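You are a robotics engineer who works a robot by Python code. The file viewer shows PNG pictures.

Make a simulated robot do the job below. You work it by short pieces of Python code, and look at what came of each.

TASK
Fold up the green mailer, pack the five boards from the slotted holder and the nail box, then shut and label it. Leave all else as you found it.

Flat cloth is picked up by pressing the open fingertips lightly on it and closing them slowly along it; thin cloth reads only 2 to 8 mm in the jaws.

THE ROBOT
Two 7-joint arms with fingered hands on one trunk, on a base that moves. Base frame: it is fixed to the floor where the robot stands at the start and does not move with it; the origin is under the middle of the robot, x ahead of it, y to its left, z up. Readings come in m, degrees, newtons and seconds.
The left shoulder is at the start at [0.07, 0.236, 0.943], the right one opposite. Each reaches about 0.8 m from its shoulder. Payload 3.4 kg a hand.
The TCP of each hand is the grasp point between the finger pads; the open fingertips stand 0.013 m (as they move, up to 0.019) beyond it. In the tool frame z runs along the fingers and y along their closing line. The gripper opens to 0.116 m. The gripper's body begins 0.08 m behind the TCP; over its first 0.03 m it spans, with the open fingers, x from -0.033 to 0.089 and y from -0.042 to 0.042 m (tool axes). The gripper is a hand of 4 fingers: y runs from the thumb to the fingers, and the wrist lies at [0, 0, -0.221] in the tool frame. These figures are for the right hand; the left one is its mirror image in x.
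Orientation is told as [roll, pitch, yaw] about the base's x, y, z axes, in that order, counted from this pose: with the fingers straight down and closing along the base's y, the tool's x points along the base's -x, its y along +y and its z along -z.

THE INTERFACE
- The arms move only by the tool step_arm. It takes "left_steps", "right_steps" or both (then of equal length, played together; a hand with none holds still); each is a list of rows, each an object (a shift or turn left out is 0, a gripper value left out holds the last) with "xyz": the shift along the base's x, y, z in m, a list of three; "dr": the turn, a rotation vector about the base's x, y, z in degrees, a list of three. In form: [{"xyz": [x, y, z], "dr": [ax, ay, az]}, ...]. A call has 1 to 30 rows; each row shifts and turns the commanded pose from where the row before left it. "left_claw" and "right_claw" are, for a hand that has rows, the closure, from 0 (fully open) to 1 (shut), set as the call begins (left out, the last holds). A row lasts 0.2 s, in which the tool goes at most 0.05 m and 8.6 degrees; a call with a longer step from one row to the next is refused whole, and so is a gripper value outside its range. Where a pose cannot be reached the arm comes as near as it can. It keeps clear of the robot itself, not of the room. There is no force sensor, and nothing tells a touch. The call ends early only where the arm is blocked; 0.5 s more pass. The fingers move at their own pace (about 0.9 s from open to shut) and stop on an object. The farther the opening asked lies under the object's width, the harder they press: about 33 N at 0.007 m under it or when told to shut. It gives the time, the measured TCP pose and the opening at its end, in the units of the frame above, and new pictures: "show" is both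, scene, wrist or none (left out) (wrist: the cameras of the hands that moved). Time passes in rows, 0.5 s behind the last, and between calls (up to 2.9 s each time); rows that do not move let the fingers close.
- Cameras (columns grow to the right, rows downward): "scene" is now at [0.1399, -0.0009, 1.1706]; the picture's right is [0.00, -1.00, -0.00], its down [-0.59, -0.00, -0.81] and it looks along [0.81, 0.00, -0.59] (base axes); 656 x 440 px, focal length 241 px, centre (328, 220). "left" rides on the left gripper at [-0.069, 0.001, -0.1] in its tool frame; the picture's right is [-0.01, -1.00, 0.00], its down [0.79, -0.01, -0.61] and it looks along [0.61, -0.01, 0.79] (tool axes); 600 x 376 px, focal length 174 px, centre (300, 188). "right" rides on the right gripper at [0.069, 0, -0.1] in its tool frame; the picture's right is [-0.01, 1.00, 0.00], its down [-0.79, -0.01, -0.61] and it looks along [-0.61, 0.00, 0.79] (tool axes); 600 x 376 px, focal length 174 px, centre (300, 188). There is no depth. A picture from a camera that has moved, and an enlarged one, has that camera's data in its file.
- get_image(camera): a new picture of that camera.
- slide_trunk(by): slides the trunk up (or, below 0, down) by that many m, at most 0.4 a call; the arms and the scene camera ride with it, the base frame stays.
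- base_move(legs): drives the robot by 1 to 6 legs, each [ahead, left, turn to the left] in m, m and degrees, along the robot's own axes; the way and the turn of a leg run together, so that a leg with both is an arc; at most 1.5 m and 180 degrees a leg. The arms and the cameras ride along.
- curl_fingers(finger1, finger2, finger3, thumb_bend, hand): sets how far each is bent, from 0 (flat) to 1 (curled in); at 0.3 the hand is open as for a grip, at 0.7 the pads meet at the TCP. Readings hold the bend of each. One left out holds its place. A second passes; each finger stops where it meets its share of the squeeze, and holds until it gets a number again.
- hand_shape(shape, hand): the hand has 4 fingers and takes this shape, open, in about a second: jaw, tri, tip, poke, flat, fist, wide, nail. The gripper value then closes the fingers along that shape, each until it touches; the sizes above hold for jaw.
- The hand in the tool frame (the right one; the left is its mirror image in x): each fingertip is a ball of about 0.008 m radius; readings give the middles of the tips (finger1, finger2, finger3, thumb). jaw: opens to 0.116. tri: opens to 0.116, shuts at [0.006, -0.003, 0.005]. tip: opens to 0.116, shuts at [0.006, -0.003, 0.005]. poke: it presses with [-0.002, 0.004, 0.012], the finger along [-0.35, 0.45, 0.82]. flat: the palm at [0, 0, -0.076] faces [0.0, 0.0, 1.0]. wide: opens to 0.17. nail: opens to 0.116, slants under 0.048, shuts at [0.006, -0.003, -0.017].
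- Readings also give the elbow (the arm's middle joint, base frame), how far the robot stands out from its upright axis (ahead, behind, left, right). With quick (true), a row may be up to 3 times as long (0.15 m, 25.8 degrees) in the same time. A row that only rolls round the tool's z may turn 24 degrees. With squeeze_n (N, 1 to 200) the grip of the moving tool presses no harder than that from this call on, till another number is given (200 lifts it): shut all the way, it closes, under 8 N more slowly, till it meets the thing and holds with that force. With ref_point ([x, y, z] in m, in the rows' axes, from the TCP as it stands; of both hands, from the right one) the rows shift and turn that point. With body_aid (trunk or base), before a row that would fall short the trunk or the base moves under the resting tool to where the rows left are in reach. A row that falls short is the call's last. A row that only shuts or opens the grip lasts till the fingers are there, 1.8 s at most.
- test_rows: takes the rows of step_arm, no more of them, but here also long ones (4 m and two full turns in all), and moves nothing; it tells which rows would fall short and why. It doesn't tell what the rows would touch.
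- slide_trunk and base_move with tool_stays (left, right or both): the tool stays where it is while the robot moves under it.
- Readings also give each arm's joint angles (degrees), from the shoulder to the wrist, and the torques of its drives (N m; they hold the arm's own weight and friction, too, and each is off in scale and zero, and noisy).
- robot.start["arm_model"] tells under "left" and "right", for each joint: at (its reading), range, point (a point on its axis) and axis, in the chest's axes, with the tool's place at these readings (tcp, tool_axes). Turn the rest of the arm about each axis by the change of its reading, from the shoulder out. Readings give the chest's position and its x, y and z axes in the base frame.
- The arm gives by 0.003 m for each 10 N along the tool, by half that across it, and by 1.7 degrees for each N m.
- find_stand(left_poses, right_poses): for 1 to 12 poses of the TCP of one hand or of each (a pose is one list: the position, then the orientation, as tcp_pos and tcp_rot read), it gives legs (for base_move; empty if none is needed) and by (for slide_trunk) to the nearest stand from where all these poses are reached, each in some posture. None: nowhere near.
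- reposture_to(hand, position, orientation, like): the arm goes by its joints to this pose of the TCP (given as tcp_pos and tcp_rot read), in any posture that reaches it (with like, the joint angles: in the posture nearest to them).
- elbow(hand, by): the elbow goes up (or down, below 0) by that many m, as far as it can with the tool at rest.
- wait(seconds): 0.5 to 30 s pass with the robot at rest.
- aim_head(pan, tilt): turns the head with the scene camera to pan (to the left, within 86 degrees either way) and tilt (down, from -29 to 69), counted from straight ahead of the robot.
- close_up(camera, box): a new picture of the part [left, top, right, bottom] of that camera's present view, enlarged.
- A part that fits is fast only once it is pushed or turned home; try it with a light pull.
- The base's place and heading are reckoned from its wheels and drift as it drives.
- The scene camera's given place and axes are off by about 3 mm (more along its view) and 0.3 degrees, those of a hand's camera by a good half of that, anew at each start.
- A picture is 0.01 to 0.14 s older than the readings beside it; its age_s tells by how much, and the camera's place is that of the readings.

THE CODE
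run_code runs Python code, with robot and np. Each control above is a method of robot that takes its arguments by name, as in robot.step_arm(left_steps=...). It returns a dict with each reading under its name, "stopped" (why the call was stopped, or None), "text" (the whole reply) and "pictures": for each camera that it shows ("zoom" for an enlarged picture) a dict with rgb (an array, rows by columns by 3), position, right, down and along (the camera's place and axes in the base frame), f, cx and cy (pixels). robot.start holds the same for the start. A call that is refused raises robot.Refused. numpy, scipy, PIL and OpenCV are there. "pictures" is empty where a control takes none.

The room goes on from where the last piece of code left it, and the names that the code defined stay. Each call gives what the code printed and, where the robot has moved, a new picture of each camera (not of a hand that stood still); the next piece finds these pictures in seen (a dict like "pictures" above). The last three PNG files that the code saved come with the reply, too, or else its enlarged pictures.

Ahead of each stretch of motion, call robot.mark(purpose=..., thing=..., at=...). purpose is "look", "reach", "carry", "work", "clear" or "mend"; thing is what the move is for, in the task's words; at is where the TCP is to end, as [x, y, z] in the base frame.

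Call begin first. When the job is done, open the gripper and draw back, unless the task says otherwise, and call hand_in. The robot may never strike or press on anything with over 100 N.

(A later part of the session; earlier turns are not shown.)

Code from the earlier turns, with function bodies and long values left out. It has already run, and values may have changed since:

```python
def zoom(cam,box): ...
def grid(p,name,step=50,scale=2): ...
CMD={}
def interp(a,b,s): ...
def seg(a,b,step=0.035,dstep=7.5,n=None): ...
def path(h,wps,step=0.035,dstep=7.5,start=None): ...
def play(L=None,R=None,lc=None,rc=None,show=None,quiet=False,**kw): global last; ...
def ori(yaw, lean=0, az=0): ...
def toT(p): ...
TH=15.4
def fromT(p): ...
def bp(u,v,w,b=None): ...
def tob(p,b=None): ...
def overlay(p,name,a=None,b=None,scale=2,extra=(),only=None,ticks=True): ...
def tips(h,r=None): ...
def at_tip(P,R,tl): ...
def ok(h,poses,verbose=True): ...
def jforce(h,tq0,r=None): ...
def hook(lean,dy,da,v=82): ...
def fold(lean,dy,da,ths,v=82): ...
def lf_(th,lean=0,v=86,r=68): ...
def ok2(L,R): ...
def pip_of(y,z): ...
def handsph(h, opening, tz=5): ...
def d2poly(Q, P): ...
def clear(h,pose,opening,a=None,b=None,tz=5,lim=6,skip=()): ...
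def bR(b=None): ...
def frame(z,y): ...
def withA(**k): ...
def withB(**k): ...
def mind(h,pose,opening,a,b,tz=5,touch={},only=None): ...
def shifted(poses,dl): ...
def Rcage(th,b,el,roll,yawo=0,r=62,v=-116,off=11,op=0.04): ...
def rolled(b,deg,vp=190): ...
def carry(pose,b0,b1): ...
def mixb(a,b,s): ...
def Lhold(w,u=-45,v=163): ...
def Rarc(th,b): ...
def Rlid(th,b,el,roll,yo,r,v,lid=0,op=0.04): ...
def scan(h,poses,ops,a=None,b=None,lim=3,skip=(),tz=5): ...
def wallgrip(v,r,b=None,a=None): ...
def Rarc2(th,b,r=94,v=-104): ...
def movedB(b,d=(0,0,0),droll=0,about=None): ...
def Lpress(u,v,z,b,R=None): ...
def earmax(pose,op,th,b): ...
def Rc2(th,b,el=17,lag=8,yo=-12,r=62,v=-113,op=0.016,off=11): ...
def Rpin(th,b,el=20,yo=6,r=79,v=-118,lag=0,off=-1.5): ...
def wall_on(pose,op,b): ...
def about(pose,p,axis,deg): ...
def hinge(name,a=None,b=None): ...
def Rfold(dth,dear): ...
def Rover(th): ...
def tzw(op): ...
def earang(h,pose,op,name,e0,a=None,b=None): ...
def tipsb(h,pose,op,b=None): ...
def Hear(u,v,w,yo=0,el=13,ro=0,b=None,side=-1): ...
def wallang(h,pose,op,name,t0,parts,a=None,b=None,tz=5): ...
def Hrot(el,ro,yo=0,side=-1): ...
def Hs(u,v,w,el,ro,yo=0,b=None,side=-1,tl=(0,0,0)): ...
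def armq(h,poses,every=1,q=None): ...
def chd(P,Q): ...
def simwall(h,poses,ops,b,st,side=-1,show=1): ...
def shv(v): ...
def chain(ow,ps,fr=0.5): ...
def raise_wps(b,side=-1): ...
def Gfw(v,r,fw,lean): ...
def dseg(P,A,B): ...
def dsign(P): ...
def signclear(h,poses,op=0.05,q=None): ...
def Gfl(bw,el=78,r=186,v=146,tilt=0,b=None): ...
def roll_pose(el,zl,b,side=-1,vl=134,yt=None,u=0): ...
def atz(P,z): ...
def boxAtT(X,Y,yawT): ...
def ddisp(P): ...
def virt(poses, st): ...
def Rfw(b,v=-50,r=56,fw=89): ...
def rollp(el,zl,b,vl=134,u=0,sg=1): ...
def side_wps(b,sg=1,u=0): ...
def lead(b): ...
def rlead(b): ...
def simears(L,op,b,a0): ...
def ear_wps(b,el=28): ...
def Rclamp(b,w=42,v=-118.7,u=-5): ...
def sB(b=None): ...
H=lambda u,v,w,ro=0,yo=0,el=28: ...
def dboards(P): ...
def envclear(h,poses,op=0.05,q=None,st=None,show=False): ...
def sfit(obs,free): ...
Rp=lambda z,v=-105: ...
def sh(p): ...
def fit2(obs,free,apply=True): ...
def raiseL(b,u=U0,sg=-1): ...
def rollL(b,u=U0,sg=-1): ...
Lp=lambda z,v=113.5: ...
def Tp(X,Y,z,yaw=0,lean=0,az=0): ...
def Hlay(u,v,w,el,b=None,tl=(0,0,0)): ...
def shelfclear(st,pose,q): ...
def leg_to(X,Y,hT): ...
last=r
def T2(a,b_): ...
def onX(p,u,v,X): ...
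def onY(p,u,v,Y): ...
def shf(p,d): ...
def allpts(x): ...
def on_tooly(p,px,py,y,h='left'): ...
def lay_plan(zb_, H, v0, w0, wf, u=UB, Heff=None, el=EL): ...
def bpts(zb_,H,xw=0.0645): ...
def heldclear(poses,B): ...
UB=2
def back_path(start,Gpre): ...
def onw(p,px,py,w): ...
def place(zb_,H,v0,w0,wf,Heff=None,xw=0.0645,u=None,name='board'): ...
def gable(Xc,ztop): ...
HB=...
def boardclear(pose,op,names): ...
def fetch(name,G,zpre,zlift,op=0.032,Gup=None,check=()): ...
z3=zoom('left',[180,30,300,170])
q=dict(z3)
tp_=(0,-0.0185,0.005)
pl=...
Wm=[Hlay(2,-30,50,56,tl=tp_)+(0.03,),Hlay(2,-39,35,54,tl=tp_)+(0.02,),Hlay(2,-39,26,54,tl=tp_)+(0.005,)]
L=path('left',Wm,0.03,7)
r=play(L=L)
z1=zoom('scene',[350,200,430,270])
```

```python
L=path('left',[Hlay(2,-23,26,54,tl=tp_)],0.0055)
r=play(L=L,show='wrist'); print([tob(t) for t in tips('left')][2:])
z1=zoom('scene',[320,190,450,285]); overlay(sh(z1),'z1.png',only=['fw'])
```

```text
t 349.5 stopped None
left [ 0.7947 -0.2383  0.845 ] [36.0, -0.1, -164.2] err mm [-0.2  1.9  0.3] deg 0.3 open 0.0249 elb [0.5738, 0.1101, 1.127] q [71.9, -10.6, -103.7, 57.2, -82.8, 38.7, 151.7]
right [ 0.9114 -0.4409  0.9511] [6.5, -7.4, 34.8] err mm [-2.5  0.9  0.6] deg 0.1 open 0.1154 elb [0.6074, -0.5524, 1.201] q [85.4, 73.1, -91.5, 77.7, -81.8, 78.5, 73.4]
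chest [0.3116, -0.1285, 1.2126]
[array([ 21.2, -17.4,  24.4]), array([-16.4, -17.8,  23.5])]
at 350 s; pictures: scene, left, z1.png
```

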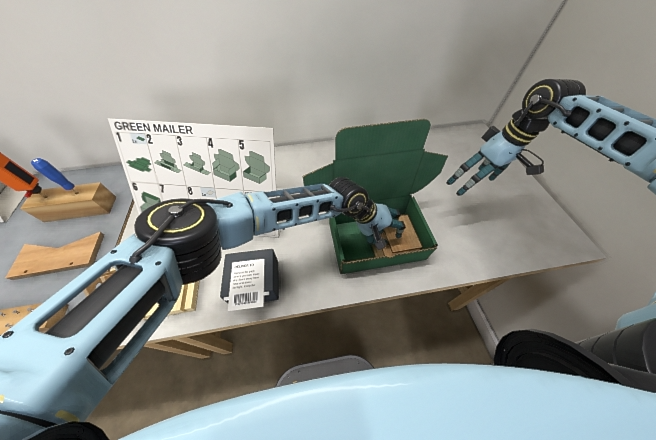

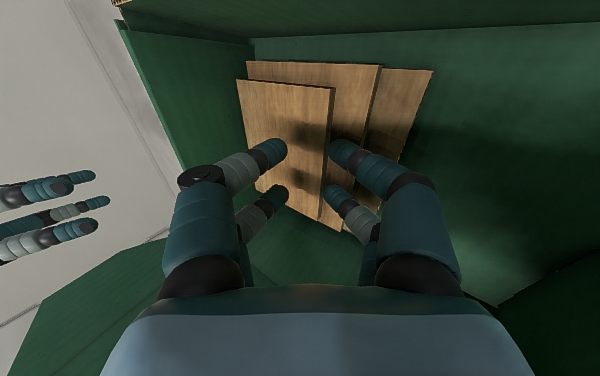

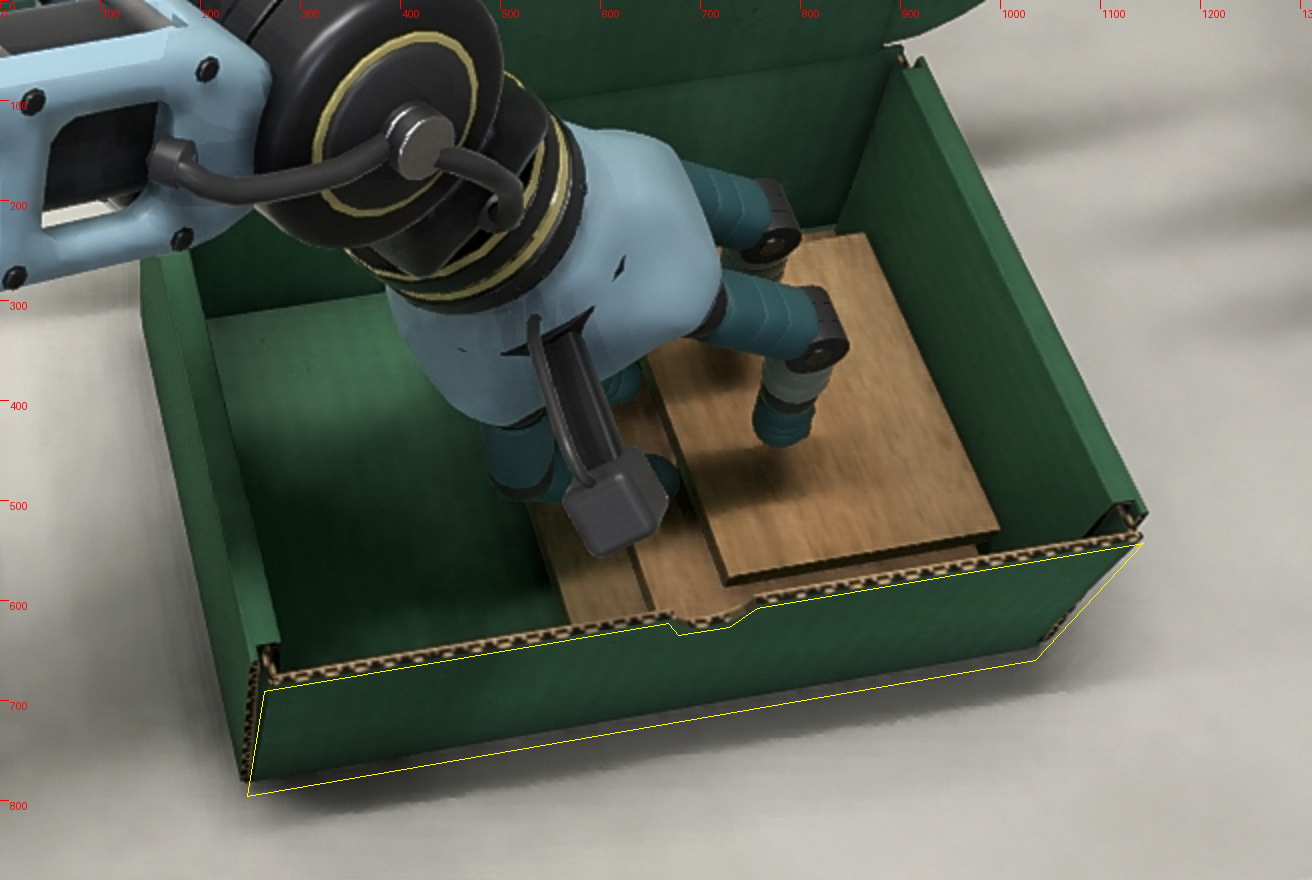

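```python
G5=Tp(0.6637,0.2815,0.882,180.2,8,90); G5up=Tp(0.6637,0.2815,0.882,180.2)
Lw=[Hlay(2,-12,42,56,tl=tp_)+(0.02,),Hlay(0,24,80,64)+(0.035,),Hlay(UB-14,70,135,74),Tp(0.668,-0.12,0.965,174,6,90),(Tp(0.664,0.25,0.962)[0],G5[1]),atz(G5,0.95)]
L=path('left',Lw,0.048,7.5)
tr=(0,0.0655,0.005)
def Rtip(u,v,w): return at_tip(bp(u,v,w),bR()@ori(0),tr)
Rw=[(bp(0,-170,135),bR()@ori(8,4,-100)),Rtip(2,-56,100),Rtip(2,-56,42)+(0.025,),Rtip(2,-56,26.5)+(0.008,),Rtip(2,-56,26.5),Rtip(2,-40,26.5)+(0.0055,)]
R=[CMD['right']]*5+path('right',Rw,0.04,7)
print(len(L),len(R)); scan('right',R,0.116,lim=8); scan('left',L,0.021,lim=6)
q=np.array(last['right_joint angles'],float); st0=(*toT([*last['robot x, y, heading'][:2],0])[:2],last['robot x, y, heading'][2]-TH,0)
for P_ in R[::3]: q,E,d,e=shelfclear(st0,P_,q); print(np.round(q),E,d)
print(ok2(L,R))
```

```text
19 19
[ 85.  71. -92.  74. -81.  79.  71.] [ 0.443 -0.686  1.203] 0.035
[ 85.  71. -92.  74. -81.  79.  71.] [ 0.443 -0.686  1.203] 0.035
[ 85.  77. -94.  95. -87.  79.  95.] [ 0.419 -0.695  1.205] 0.016
[ 83.  70. -97. 106. -96.  78. 127.] [ 0.448 -0.683  1.196] 0.039
[  78.   67. -100.  102. -100.   70.  127.] [ 0.458 -0.676  1.18 ] 0.048
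[  76.   66. -101.  100. -100.   68.  127.] [ 0.462 -0.674  1.175] 0.051
[  76.   64. -101.  101. -101.   68.  129.] [ 0.469 -0.67   1.174] 0.057
True
at 350 s; pictures: scene
```

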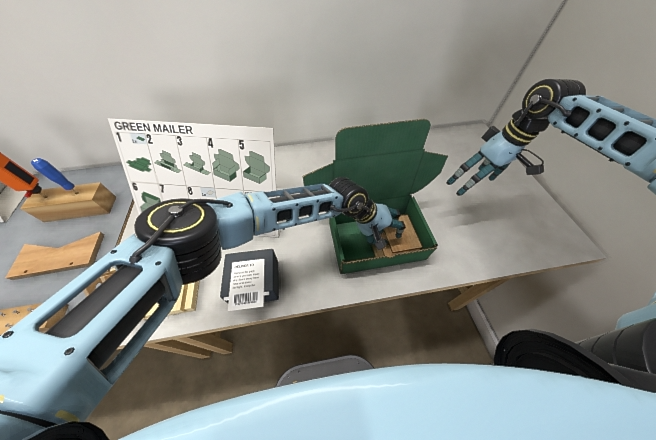

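```python
Rw[0]=(bp(16,-165,135),bR()@ori(6,5,-50))
R=[CMD['right']]*5+path('right',Rw,0.04,7)
good=scan('right',R,0.116,lim=6)
q=np.array(last['right_joint angles'],float); ds=[]
for P_ in R: q,E,d,e=shelfclear(st0,P_,q); ds.append(d)
print(min(ds))
if good and min(ds)>0.02 and ok2(L,R):
    robot.mark(purpose='mend',thing='board 3 of 5',at=[float(x) for x in R[-1][0]])
    r=play(L=L,R=R,show='both'); print([tob(t) for t in tips('right')][:2])
    pr=r['pictures']['right']; grid(pr,'r.png')
    z1=zoom('scene',[320,190,450,285]); overlay(sh(z1),'z1.png',only=['fw'])
```

```text
0.031
t 354.7 stopped None
left [0.5644 0.4472 0.9483] [8.0, 0.3, -164.5] err mm [-0.7 -0.4 -1.7] deg 0.3 open 0.0209 elb [0.2662, 0.3907, 1.2095] q [105.4, 90.9, -113.0, 95.0, -82.9, 81.6, 93.4]
right [ 0.8129 -0.305   0.8383] [0.2, 0.0, 15.5] err mm [-0.8  3.1  3. ] deg 0.2 open 0.115 elb [0.6327, -0.5231, 1.1798] q [79.3, 64.3, -104.6, 103.0, -100.4, 67.3, 131.0]
chest [0.3092, -0.126, 1.2138]
[array([-17.5, -37.4,  29.4]), array([ 20.9, -37.6,  29.3])]
at 355 s; pictures: scene, right, left, r.png, z1.png
```

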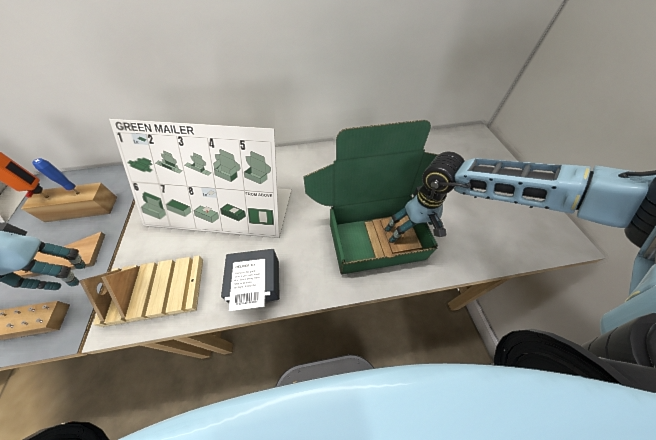

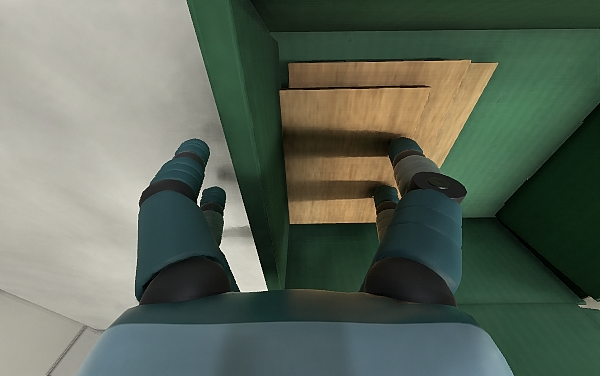

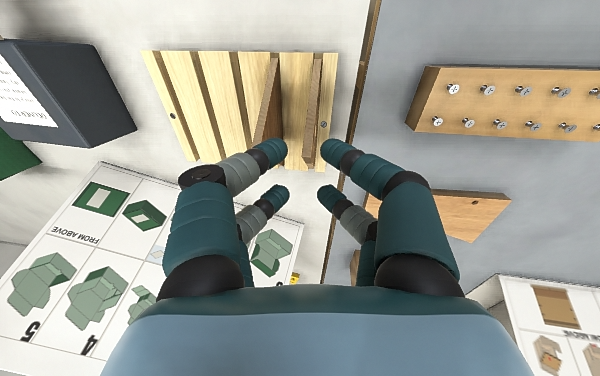

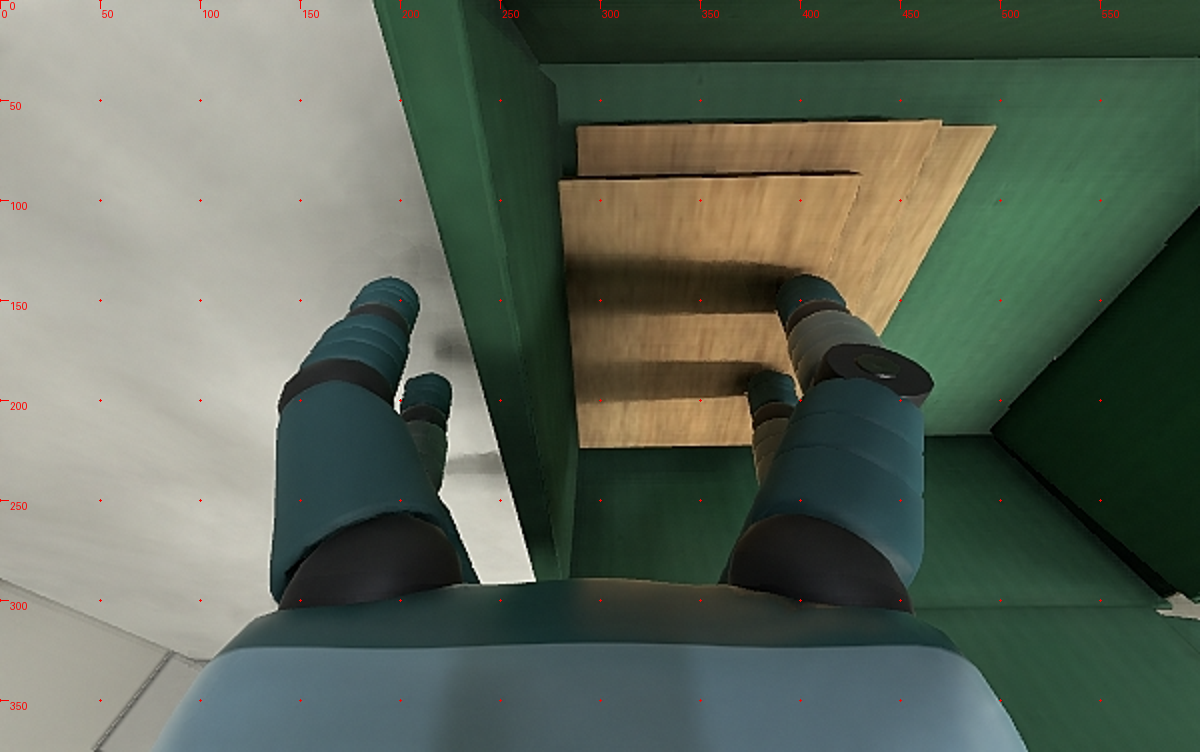

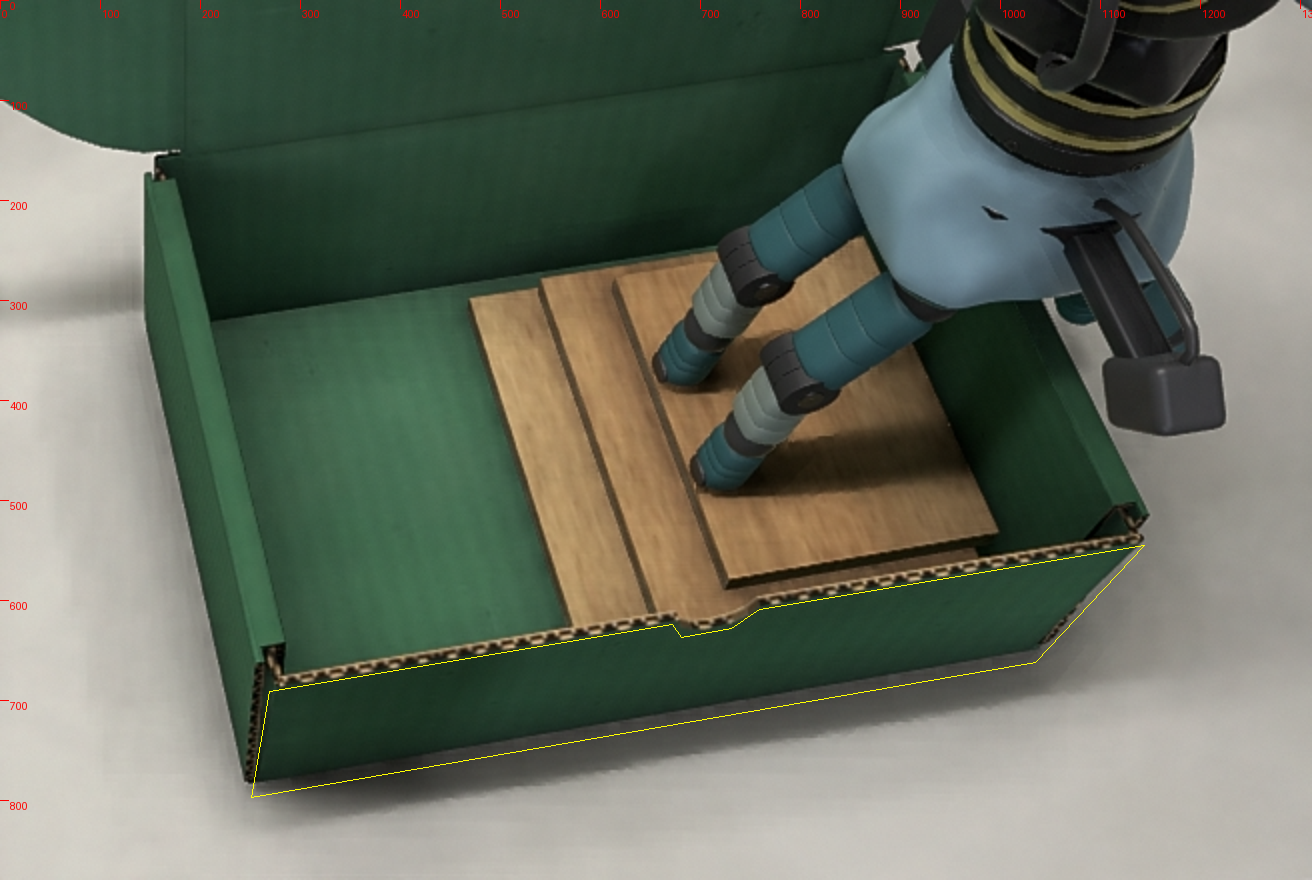

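```python
tq0=last['right_joint torques']; plN=r['pictures']['left']
R=[Rtip(2,-48,27.5),Rtip(2,-56,27),Rtip(2,-56,22.5),Rtip(2,-56,22.5)]
r=play(R=R); print([tob(t) for t in tips('right')][:2],jforce('right',tq0),r['right_fingertips'])
zn=zoom('left',[270,255,330,295]); grid(zn,'zn.png')
```

```text
t 356.0 stopped None
left [0.5655 0.4486 0.9492] [8.0, 0.3, -164.5] err mm [ 0.4  1.  -0.8] deg 0.3 open 0.0209 elb [0.2662, 0.3907, 1.2095] q [105.3, 90.8, -113.0, 94.9, -82.9, 81.5, 93.4]
right [ 0.8147 -0.3205  0.8359] [1.0, -0.1, 15.6] err mm [-3.3  3.   4.6] deg 1.0 open 0.1174 elb [0.6288, -0.533, 1.1825] q [78.7, 66.1, -104.3, 101.8, -99.5, 66.2, 127.8]
chest [0.3094, -0.1239, 1.2128]
[array([-19.1, -50.2,  29.5]), array([ 18. , -50.9,  29.1])] [ 2.3154 -4.1077 -6.4017] [[0.0186, 0.0675, 0.0037], [-0.0185, 0.0667, 0.0042], [-0.0186, -0.0651, 0.0048], [0.019, -0.0657, 0.0056]]
at 356 s; pictures: scene, right, zn.png
```

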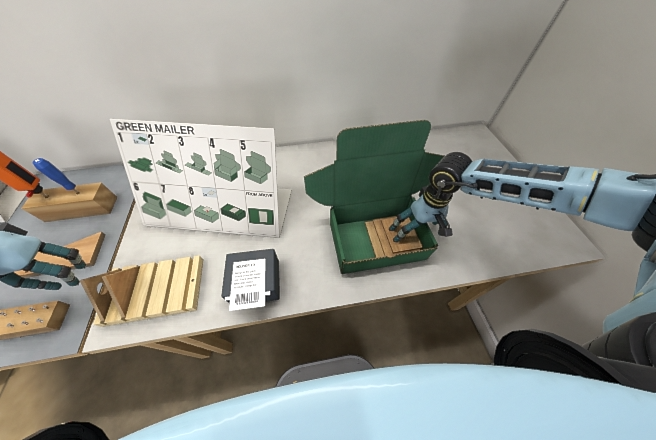

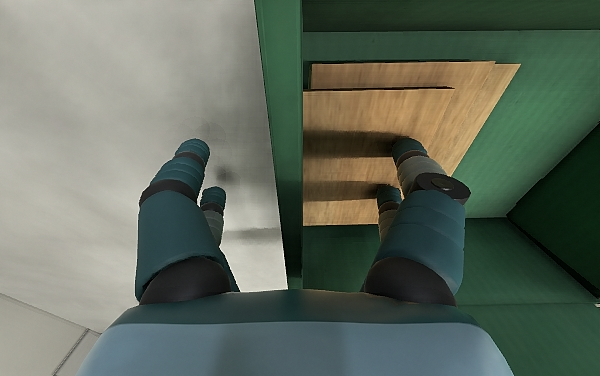

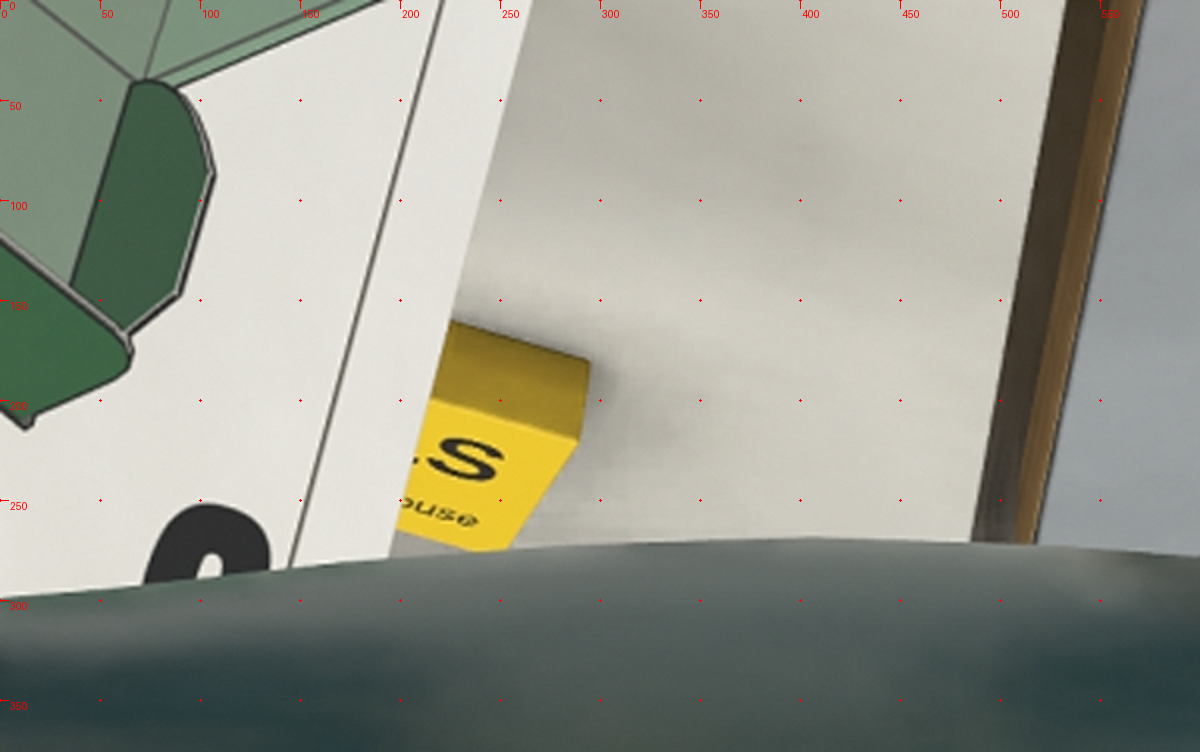

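```python
R=path('right',[Rtip(2,-36,22.5)],0.005)
r=play(R=R,show='wrist'); print([tob(t) for t in tips('right')][:2],jforce('right',tq0),r['right_fingertips'])
z1=zoom('scene',[320,190,450,285]); overlay(sh(z1),'z1.png',only=['fw'])
```

```text
t 357.4 stopped None
left [0.5657 0.4469 0.9483] [8.0, 0.3, -164.5] err mm [ 0.6 -0.7 -1.7] deg 0.3 open 0.0209 elb [0.2641, 0.3885, 1.2107] q [105.3, 90.7, -113.0, 94.9, -82.9, 81.6, 93.4]
right [ 0.8114 -0.305   0.8376] [1.2, 0.0, 15.4] err mm [-1.3 -0.8  6.3] deg 1.2 open 0.1151 elb [0.6331, -0.5285, 1.1773] q [78.5, 64.4, -103.8, 102.6, -99.8, 66.8, 130.3]
chest [0.3094, -0.1265, 1.2139]
[array([-18.3, -40.2,  29.5]), array([ 19.1, -40.2,  29. ])] [ -0.325    3.9105 -10.2192] [[0.019, 0.0616, 0.0056], [-0.0184, 0.0616, 0.0061], [-0.0186, -0.0651, 0.0048], [0.019, -0.0657, 0.0056]]
at 357 s; pictures: scene, right, z1.png
```

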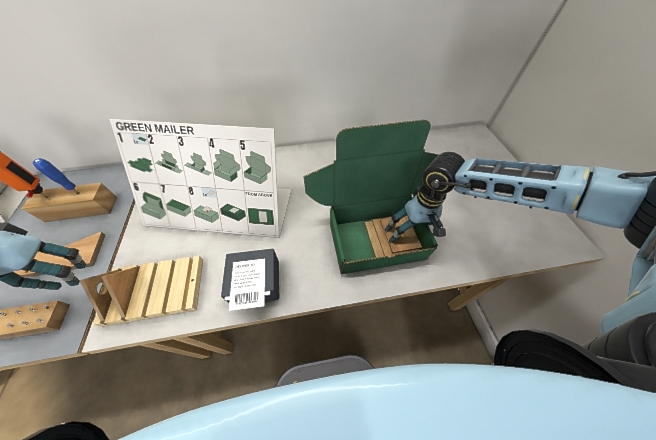

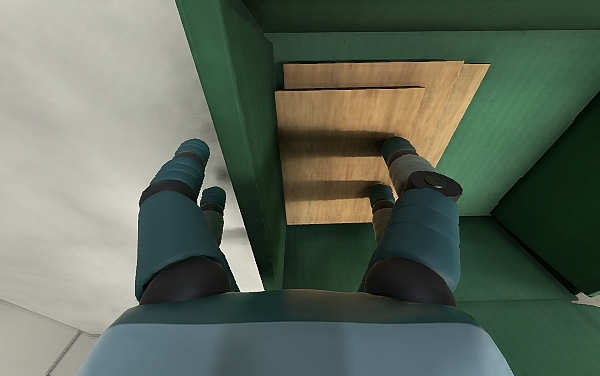

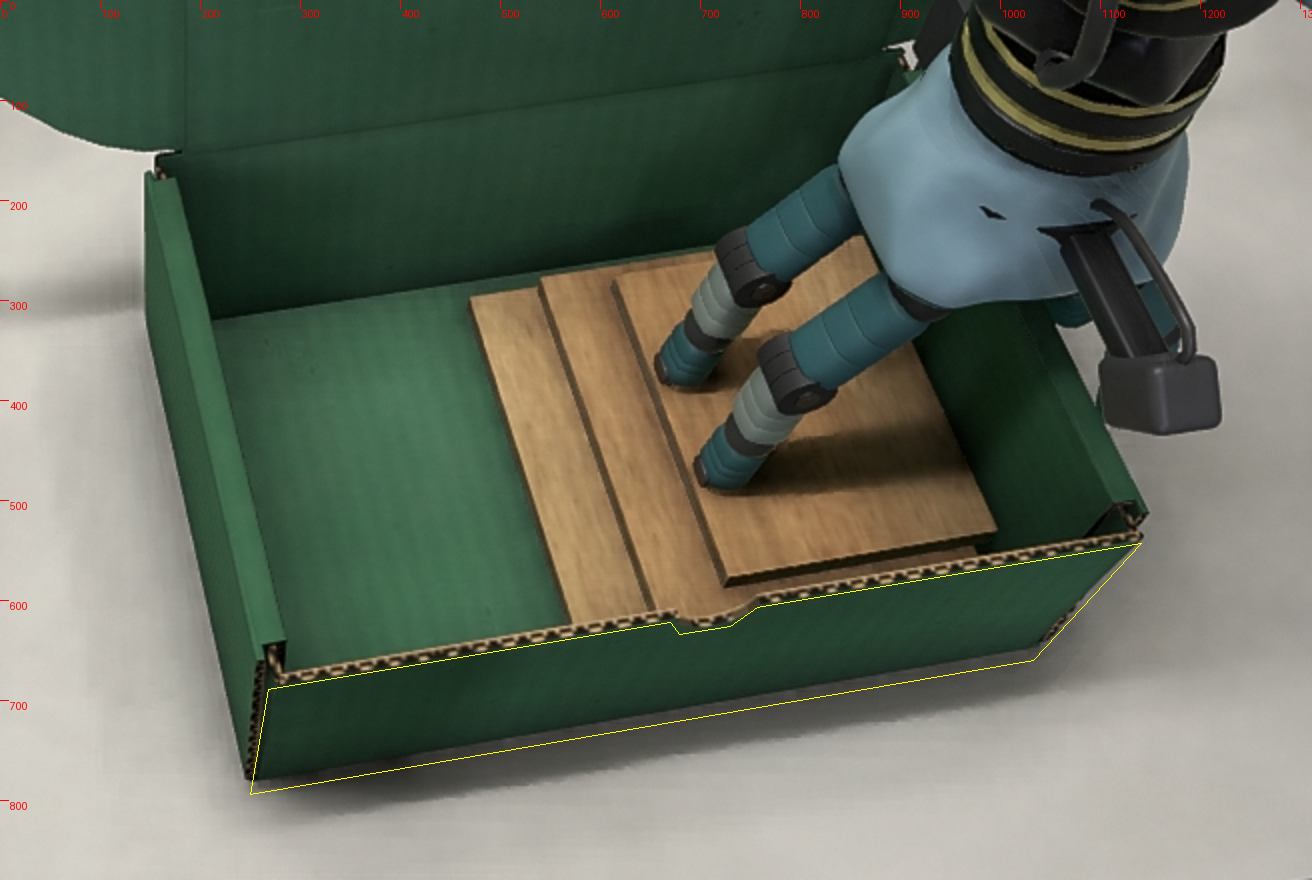

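```python
zl4=zoom('left',[240,40,380,190])
ex=[fromT([x,HB[k][0]+dy,z]) for k in ('b4','b5') for x,z in HB[k][1][[0,1,4]] for dy in (-0.004,0.004)]
overlay(zl4,'zl.png',only=[],extra=ex)
pr=r['pictures']['right']; print('b3 by right cam',[onw(pr,*q,24) for q in [(549,183),(850,174),(573,448),(750,446)]],'b2',[onw(pr,*q,16) for q in [(566,128),(928,122)]],'floor',[onw(pr,*q,0) for q in [(545,66),(1100,60),(982,432),(572,520)]])
def Rb3(v,w,u=1.5): return at_tip(bp(u,v,w),bR()@ori(90),(0,0,0.005))
Rw=[Rtip(2,-42,45)+(0.02,),Rtip(0,-44,100)+(0.035,),(bp(0,-85,112),bR()@ori(45)),Rb3(-66,104),Rb3(-66,40)+(0.03,),Rb3(-66,28)+(0.012,)]
R=path('right',Rw,0.04,8.2); print(len(R)); scan('right',R+[Rb3(-66,22.5)],0.118,lim=5); print(ok('right',R))
```

```text
b3 by right cam [array([ -51.3, -114.5,   24. ]), array([-52.5, -30.4,  24. ]), array([  59.3, -114.1,   24. ]), array([ 60.6, -29.7,  24. ])] b2 [array([ -63.5, -109.4,   16. ]), array([-63.9,  -8.6,  16. ])] floor [array([ -77.6, -115.4,    0. ]), array([-77.7,  46.9,   0. ]), array([ 80.9, 117.7,   0. ]), array([ 163. , -121.7,    0. ])]
20
True
at 357 s; pictures: scene, zl.png
```

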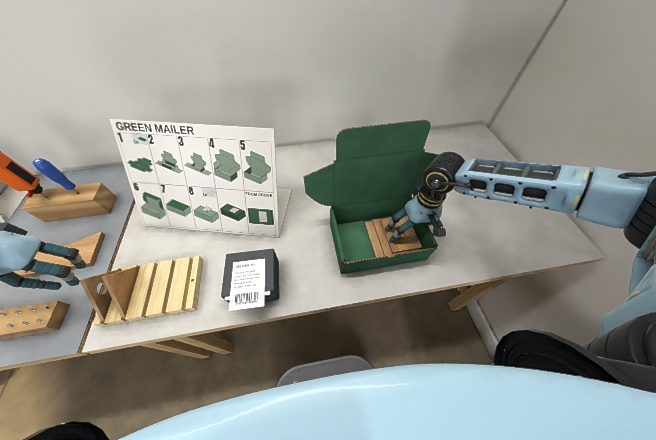

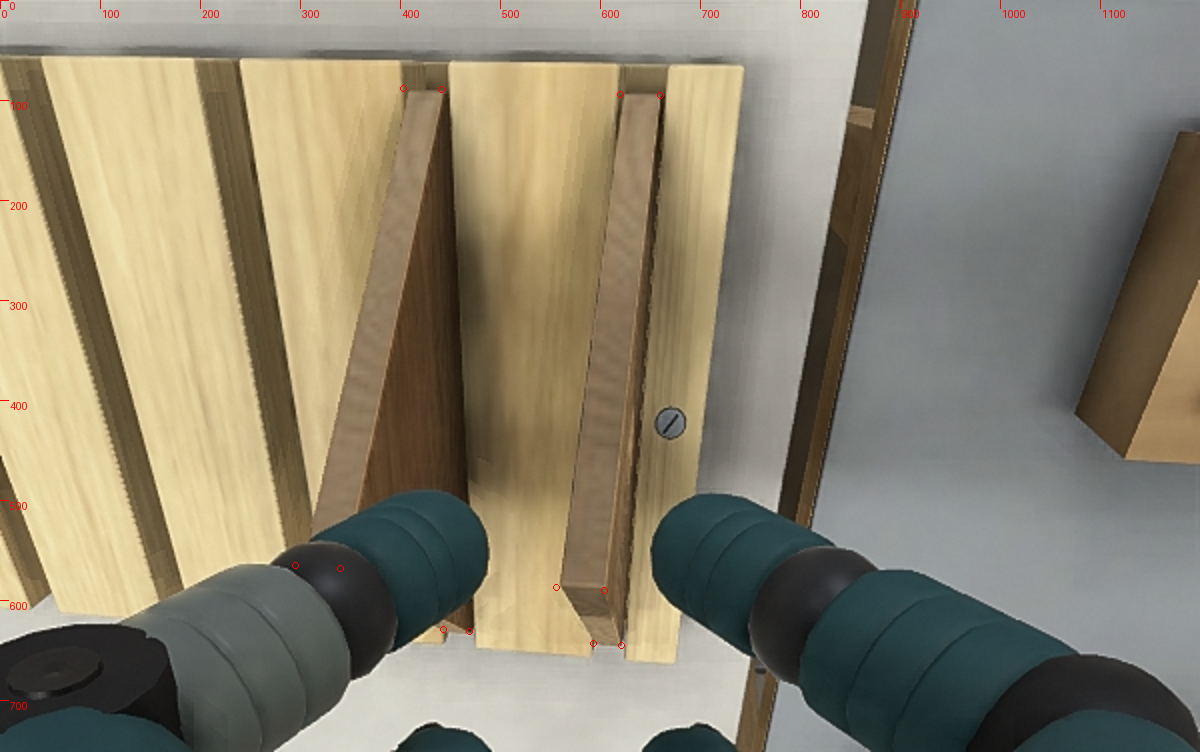

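```python
Rb3=lambda v,w,u=3.5: at_tip(bp(u,v,w),bR()@ori(90),(0,0,0.005))
Rw=[Rtip(2,-42,45)+(0.02,),Rtip(0,-44,100)+(0.035,),(bp(0,-85,112),bR()@ori(45)),Rb3(-68,104),Rb3(-68,45)+(0.03,),Rb3(-68,31)+(0.008,)]
R=path('right',Rw,0.04,8.2)
G5=Tp(0.6637,0.2822,0.8825,180.2,8,90); G5up=Tp(0.6637,0.2822,0.8825,180.2)
L=path('left',[G5],0.018); print([boardclear(p,0.021,['b4','b5']) for p in L])
L=[CMD['left']]*(len(R)-len(L))+L
if ok2(L,R):
    r=play(L=L,R=R,rc=1-0.119/0.17,show='both'); print([tob(t) for t in tips('right')]); grid(r['pictures']['right'],'r.png')
```

```text
[{'b4': (23.2, 'f1tip'), 'b5': (15.3, 'f3tip')}, {'b4': (17.1, 'f1mid'), 'b5': (8.7, 'thtip')}, {'b4': (11.1, 'f1mid'), 'b5': (5.6, 'thtip')}, {'b4': (5.0, 'f1mid'), 'b5': (5.8, 'thtip')}]
t 362.8 stopped None
left [0.5645 0.4504 0.8807] [8.0, 0.3, -164.5] err mm [-0.4  2.1 -1.8] deg 0.3 open 0.0209 elb [0.2808, 0.393, 1.2067] q [97.2, 87.1, -117.4, 90.8, -81.5, 69.1, 90.9]
right [ 0.8038 -0.2719  0.84  ] [0.0, -0.1, 105.4] err mm [-1.4 -0.3  0.2] deg 0.1 open 0.1187 elb [0.647, -0.5121, 1.1755] q [78.9, 60.1, -103.7, 104.5, -101.8, 68.9, 47.2]
chest [0.3094, -0.1247, 1.2151]
[array([-65.7, -87.1,  31.8]), array([-66.6, -49.2,  32.6]), array([ 70.1, -49.6,  32.9]), array([ 68.9, -86.8,  32.3])]
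at 363 s; pictures: scene, right, left, r.png
```

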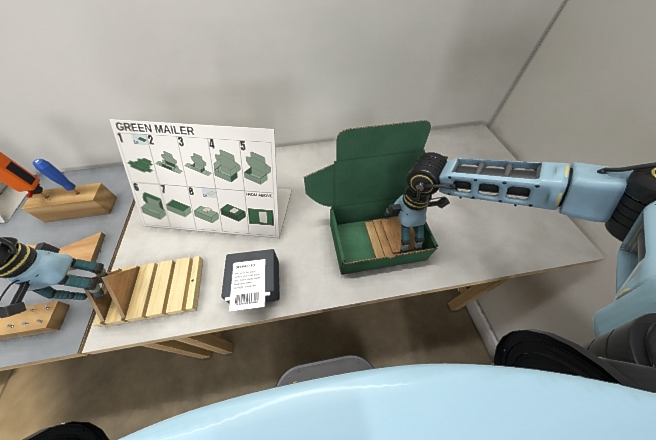

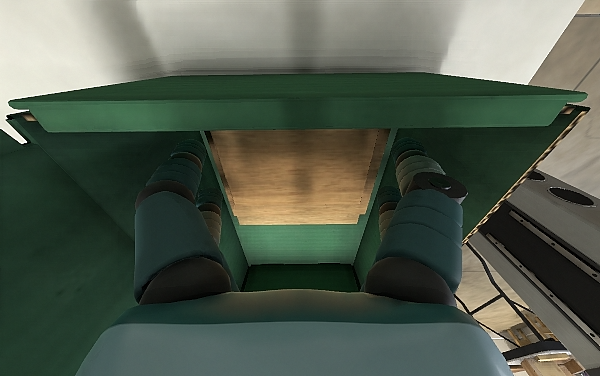

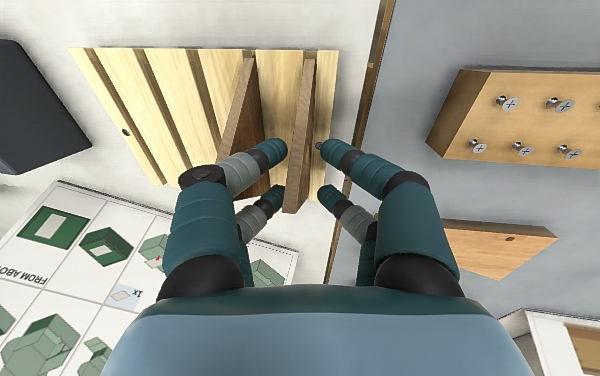

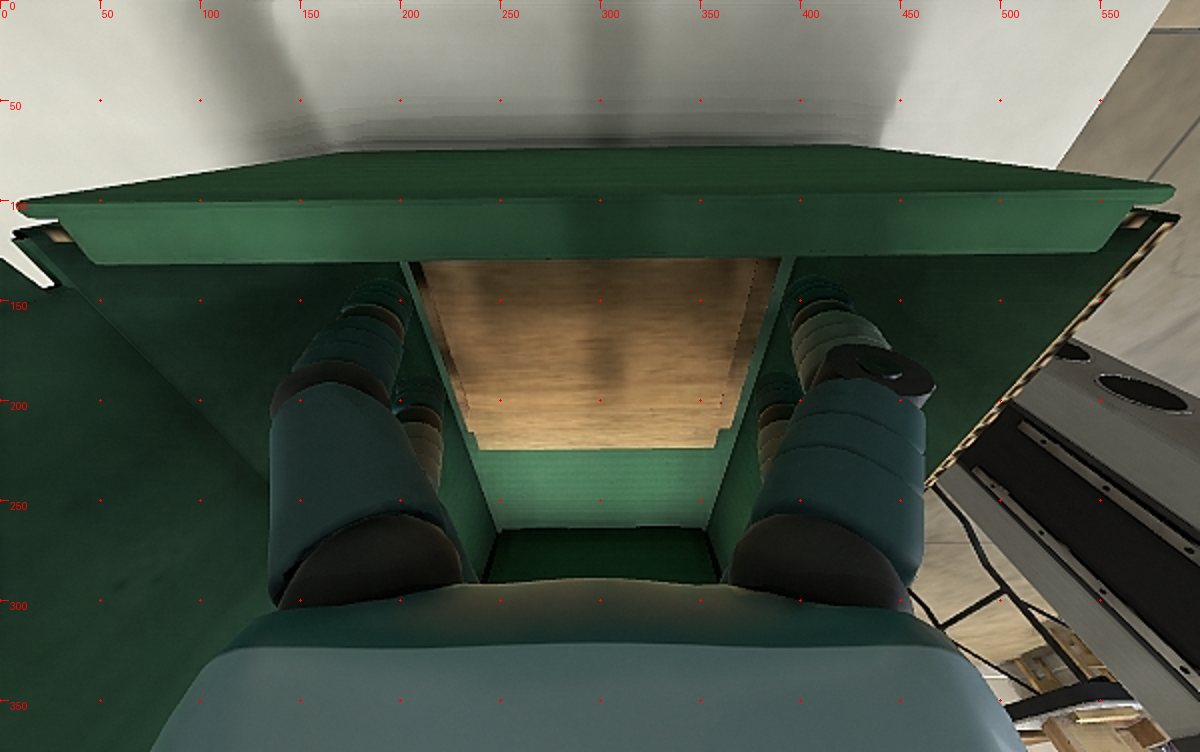

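```python
R=[Rb3(-68,25,4.5),Rb3(-68,21,4.5)]
r=play(R=R,L=[G5,G5],lc=1.0,quiet=True)
r=play(R=[R[-1]],L=[G5],rc=1-0.102/0.17); print([tob(t) for t in tips('right')],r['left_fingertips']); zg5=r['left_tcp_pos'][2]
```

```text
t 365.0 stopped None
left [0.5643 0.4507 0.8805] [8.0, 0.3, -164.5] err mm [-0.6  2.4 -2. ] deg 0.3 open 0.0042 elb [0.2808, 0.393, 1.2067] q [97.1, 87.1, -117.4, 90.8, -81.5, 69.1, 90.9]
right [ 0.8032 -0.2702  0.8332] [0.0, -0.1, 105.4] err mm [-2.9  1.1  3.4] deg 0.1 open 0.1072 elb [0.6476, -0.506, 1.1749] q [77.9, 59.2, -104.0, 103.3, -102.4, 67.9, 47.2]
chest [0.3092, -0.1245, 1.2151]
[array([-58.3, -85.7,  23.3]), array([-58.5, -45.8,  24.3]), array([ 61.1, -47.1,  23.2]), array([ 61. , -85.3,  24.5])] [[-0.0189, 0.0088, 0.0035], [0.019, 0.0093, 0.0041], [0.0195, -0.0063, 0.0039], [-0.0194, -0.007, 0.003]]
at 365 s; pictures: scene, right, left
```

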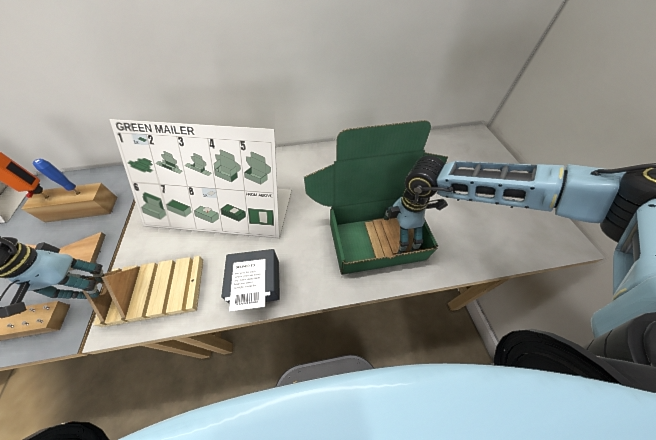

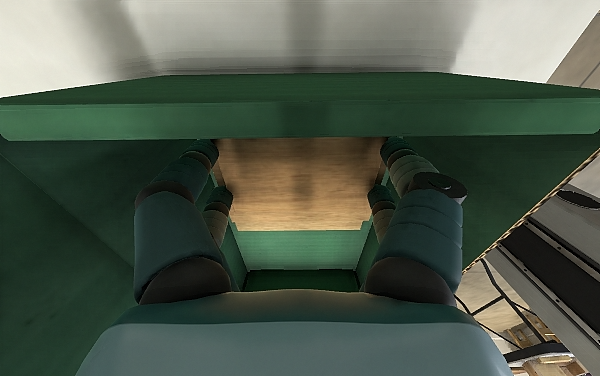

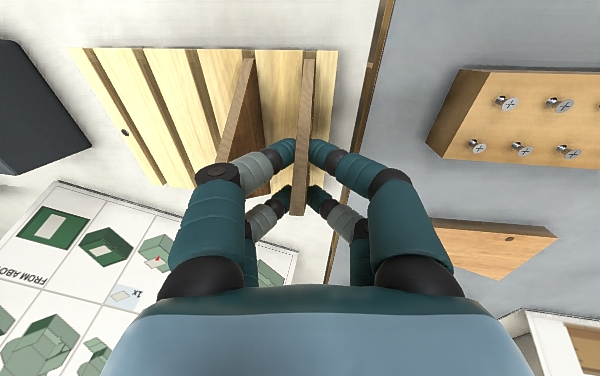

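```python
R=[Rb3(-67,24,4.5),Rb3(-62,24.5,4.5),Rb3(-57,24.5,4.5),Rb3(-53,24,4.5),Rb3(-53,23,4.5)]
L=[atz(interp(G5,G5up,0.5),0.890),atz(G5up,0.904)]; L+=seg(L[-1],atz(G5up,1.01),0.035)
if ok2(L,R):
    r=play(L=L,R=R,show='both'); print([tob(t) for t in tips('right')],r['left_fingertips'])
    z1=zoom('scene',[320,190,450,285]); overlay(sh(z1),'z1.png',only=['fw'])
    plN2=r['pictures']['left']; grid(plN2,'l.png')
```

```text
t 366.8 stopped None
left [0.5654 0.4493 1.009 ] [0.1, 0.0, -164.6] err mm [ 0.5  1.  -1. ] deg 0.2 open 0.0043 elb [0.2642, 0.3892, 1.2164] q [106.1, 91.0, -103.4, 100.6, -89.8, 92.6, 99.7]
right [ 0.8014 -0.2556  0.8332] [0.0, -0.1, 105.4] err mm [-0.7  1.2  1.4] deg 0.1 open 0.1077 elb [0.6564, -0.5017, 1.1739] q [79.1, 56.8, -105.5, 103.2, -102.1, 67.6, 49.5]
chest [0.3101, -0.1241, 1.2154]
[array([-56.1, -71.1,  23.3]), array([-55.6, -32.9,  22.9]), array([ 63.2, -32.6,  23.2]), array([ 63.2, -70.8,  24.5])] [[-0.0189, 0.0088, 0.0035], [0.0191, 0.0086, 0.0039], [0.0188, -0.0084, 0.0042], [-0.019, -0.0071, 0.0031]]
at 367 s; pictures: scene, right, left, z1.png, l.png
```

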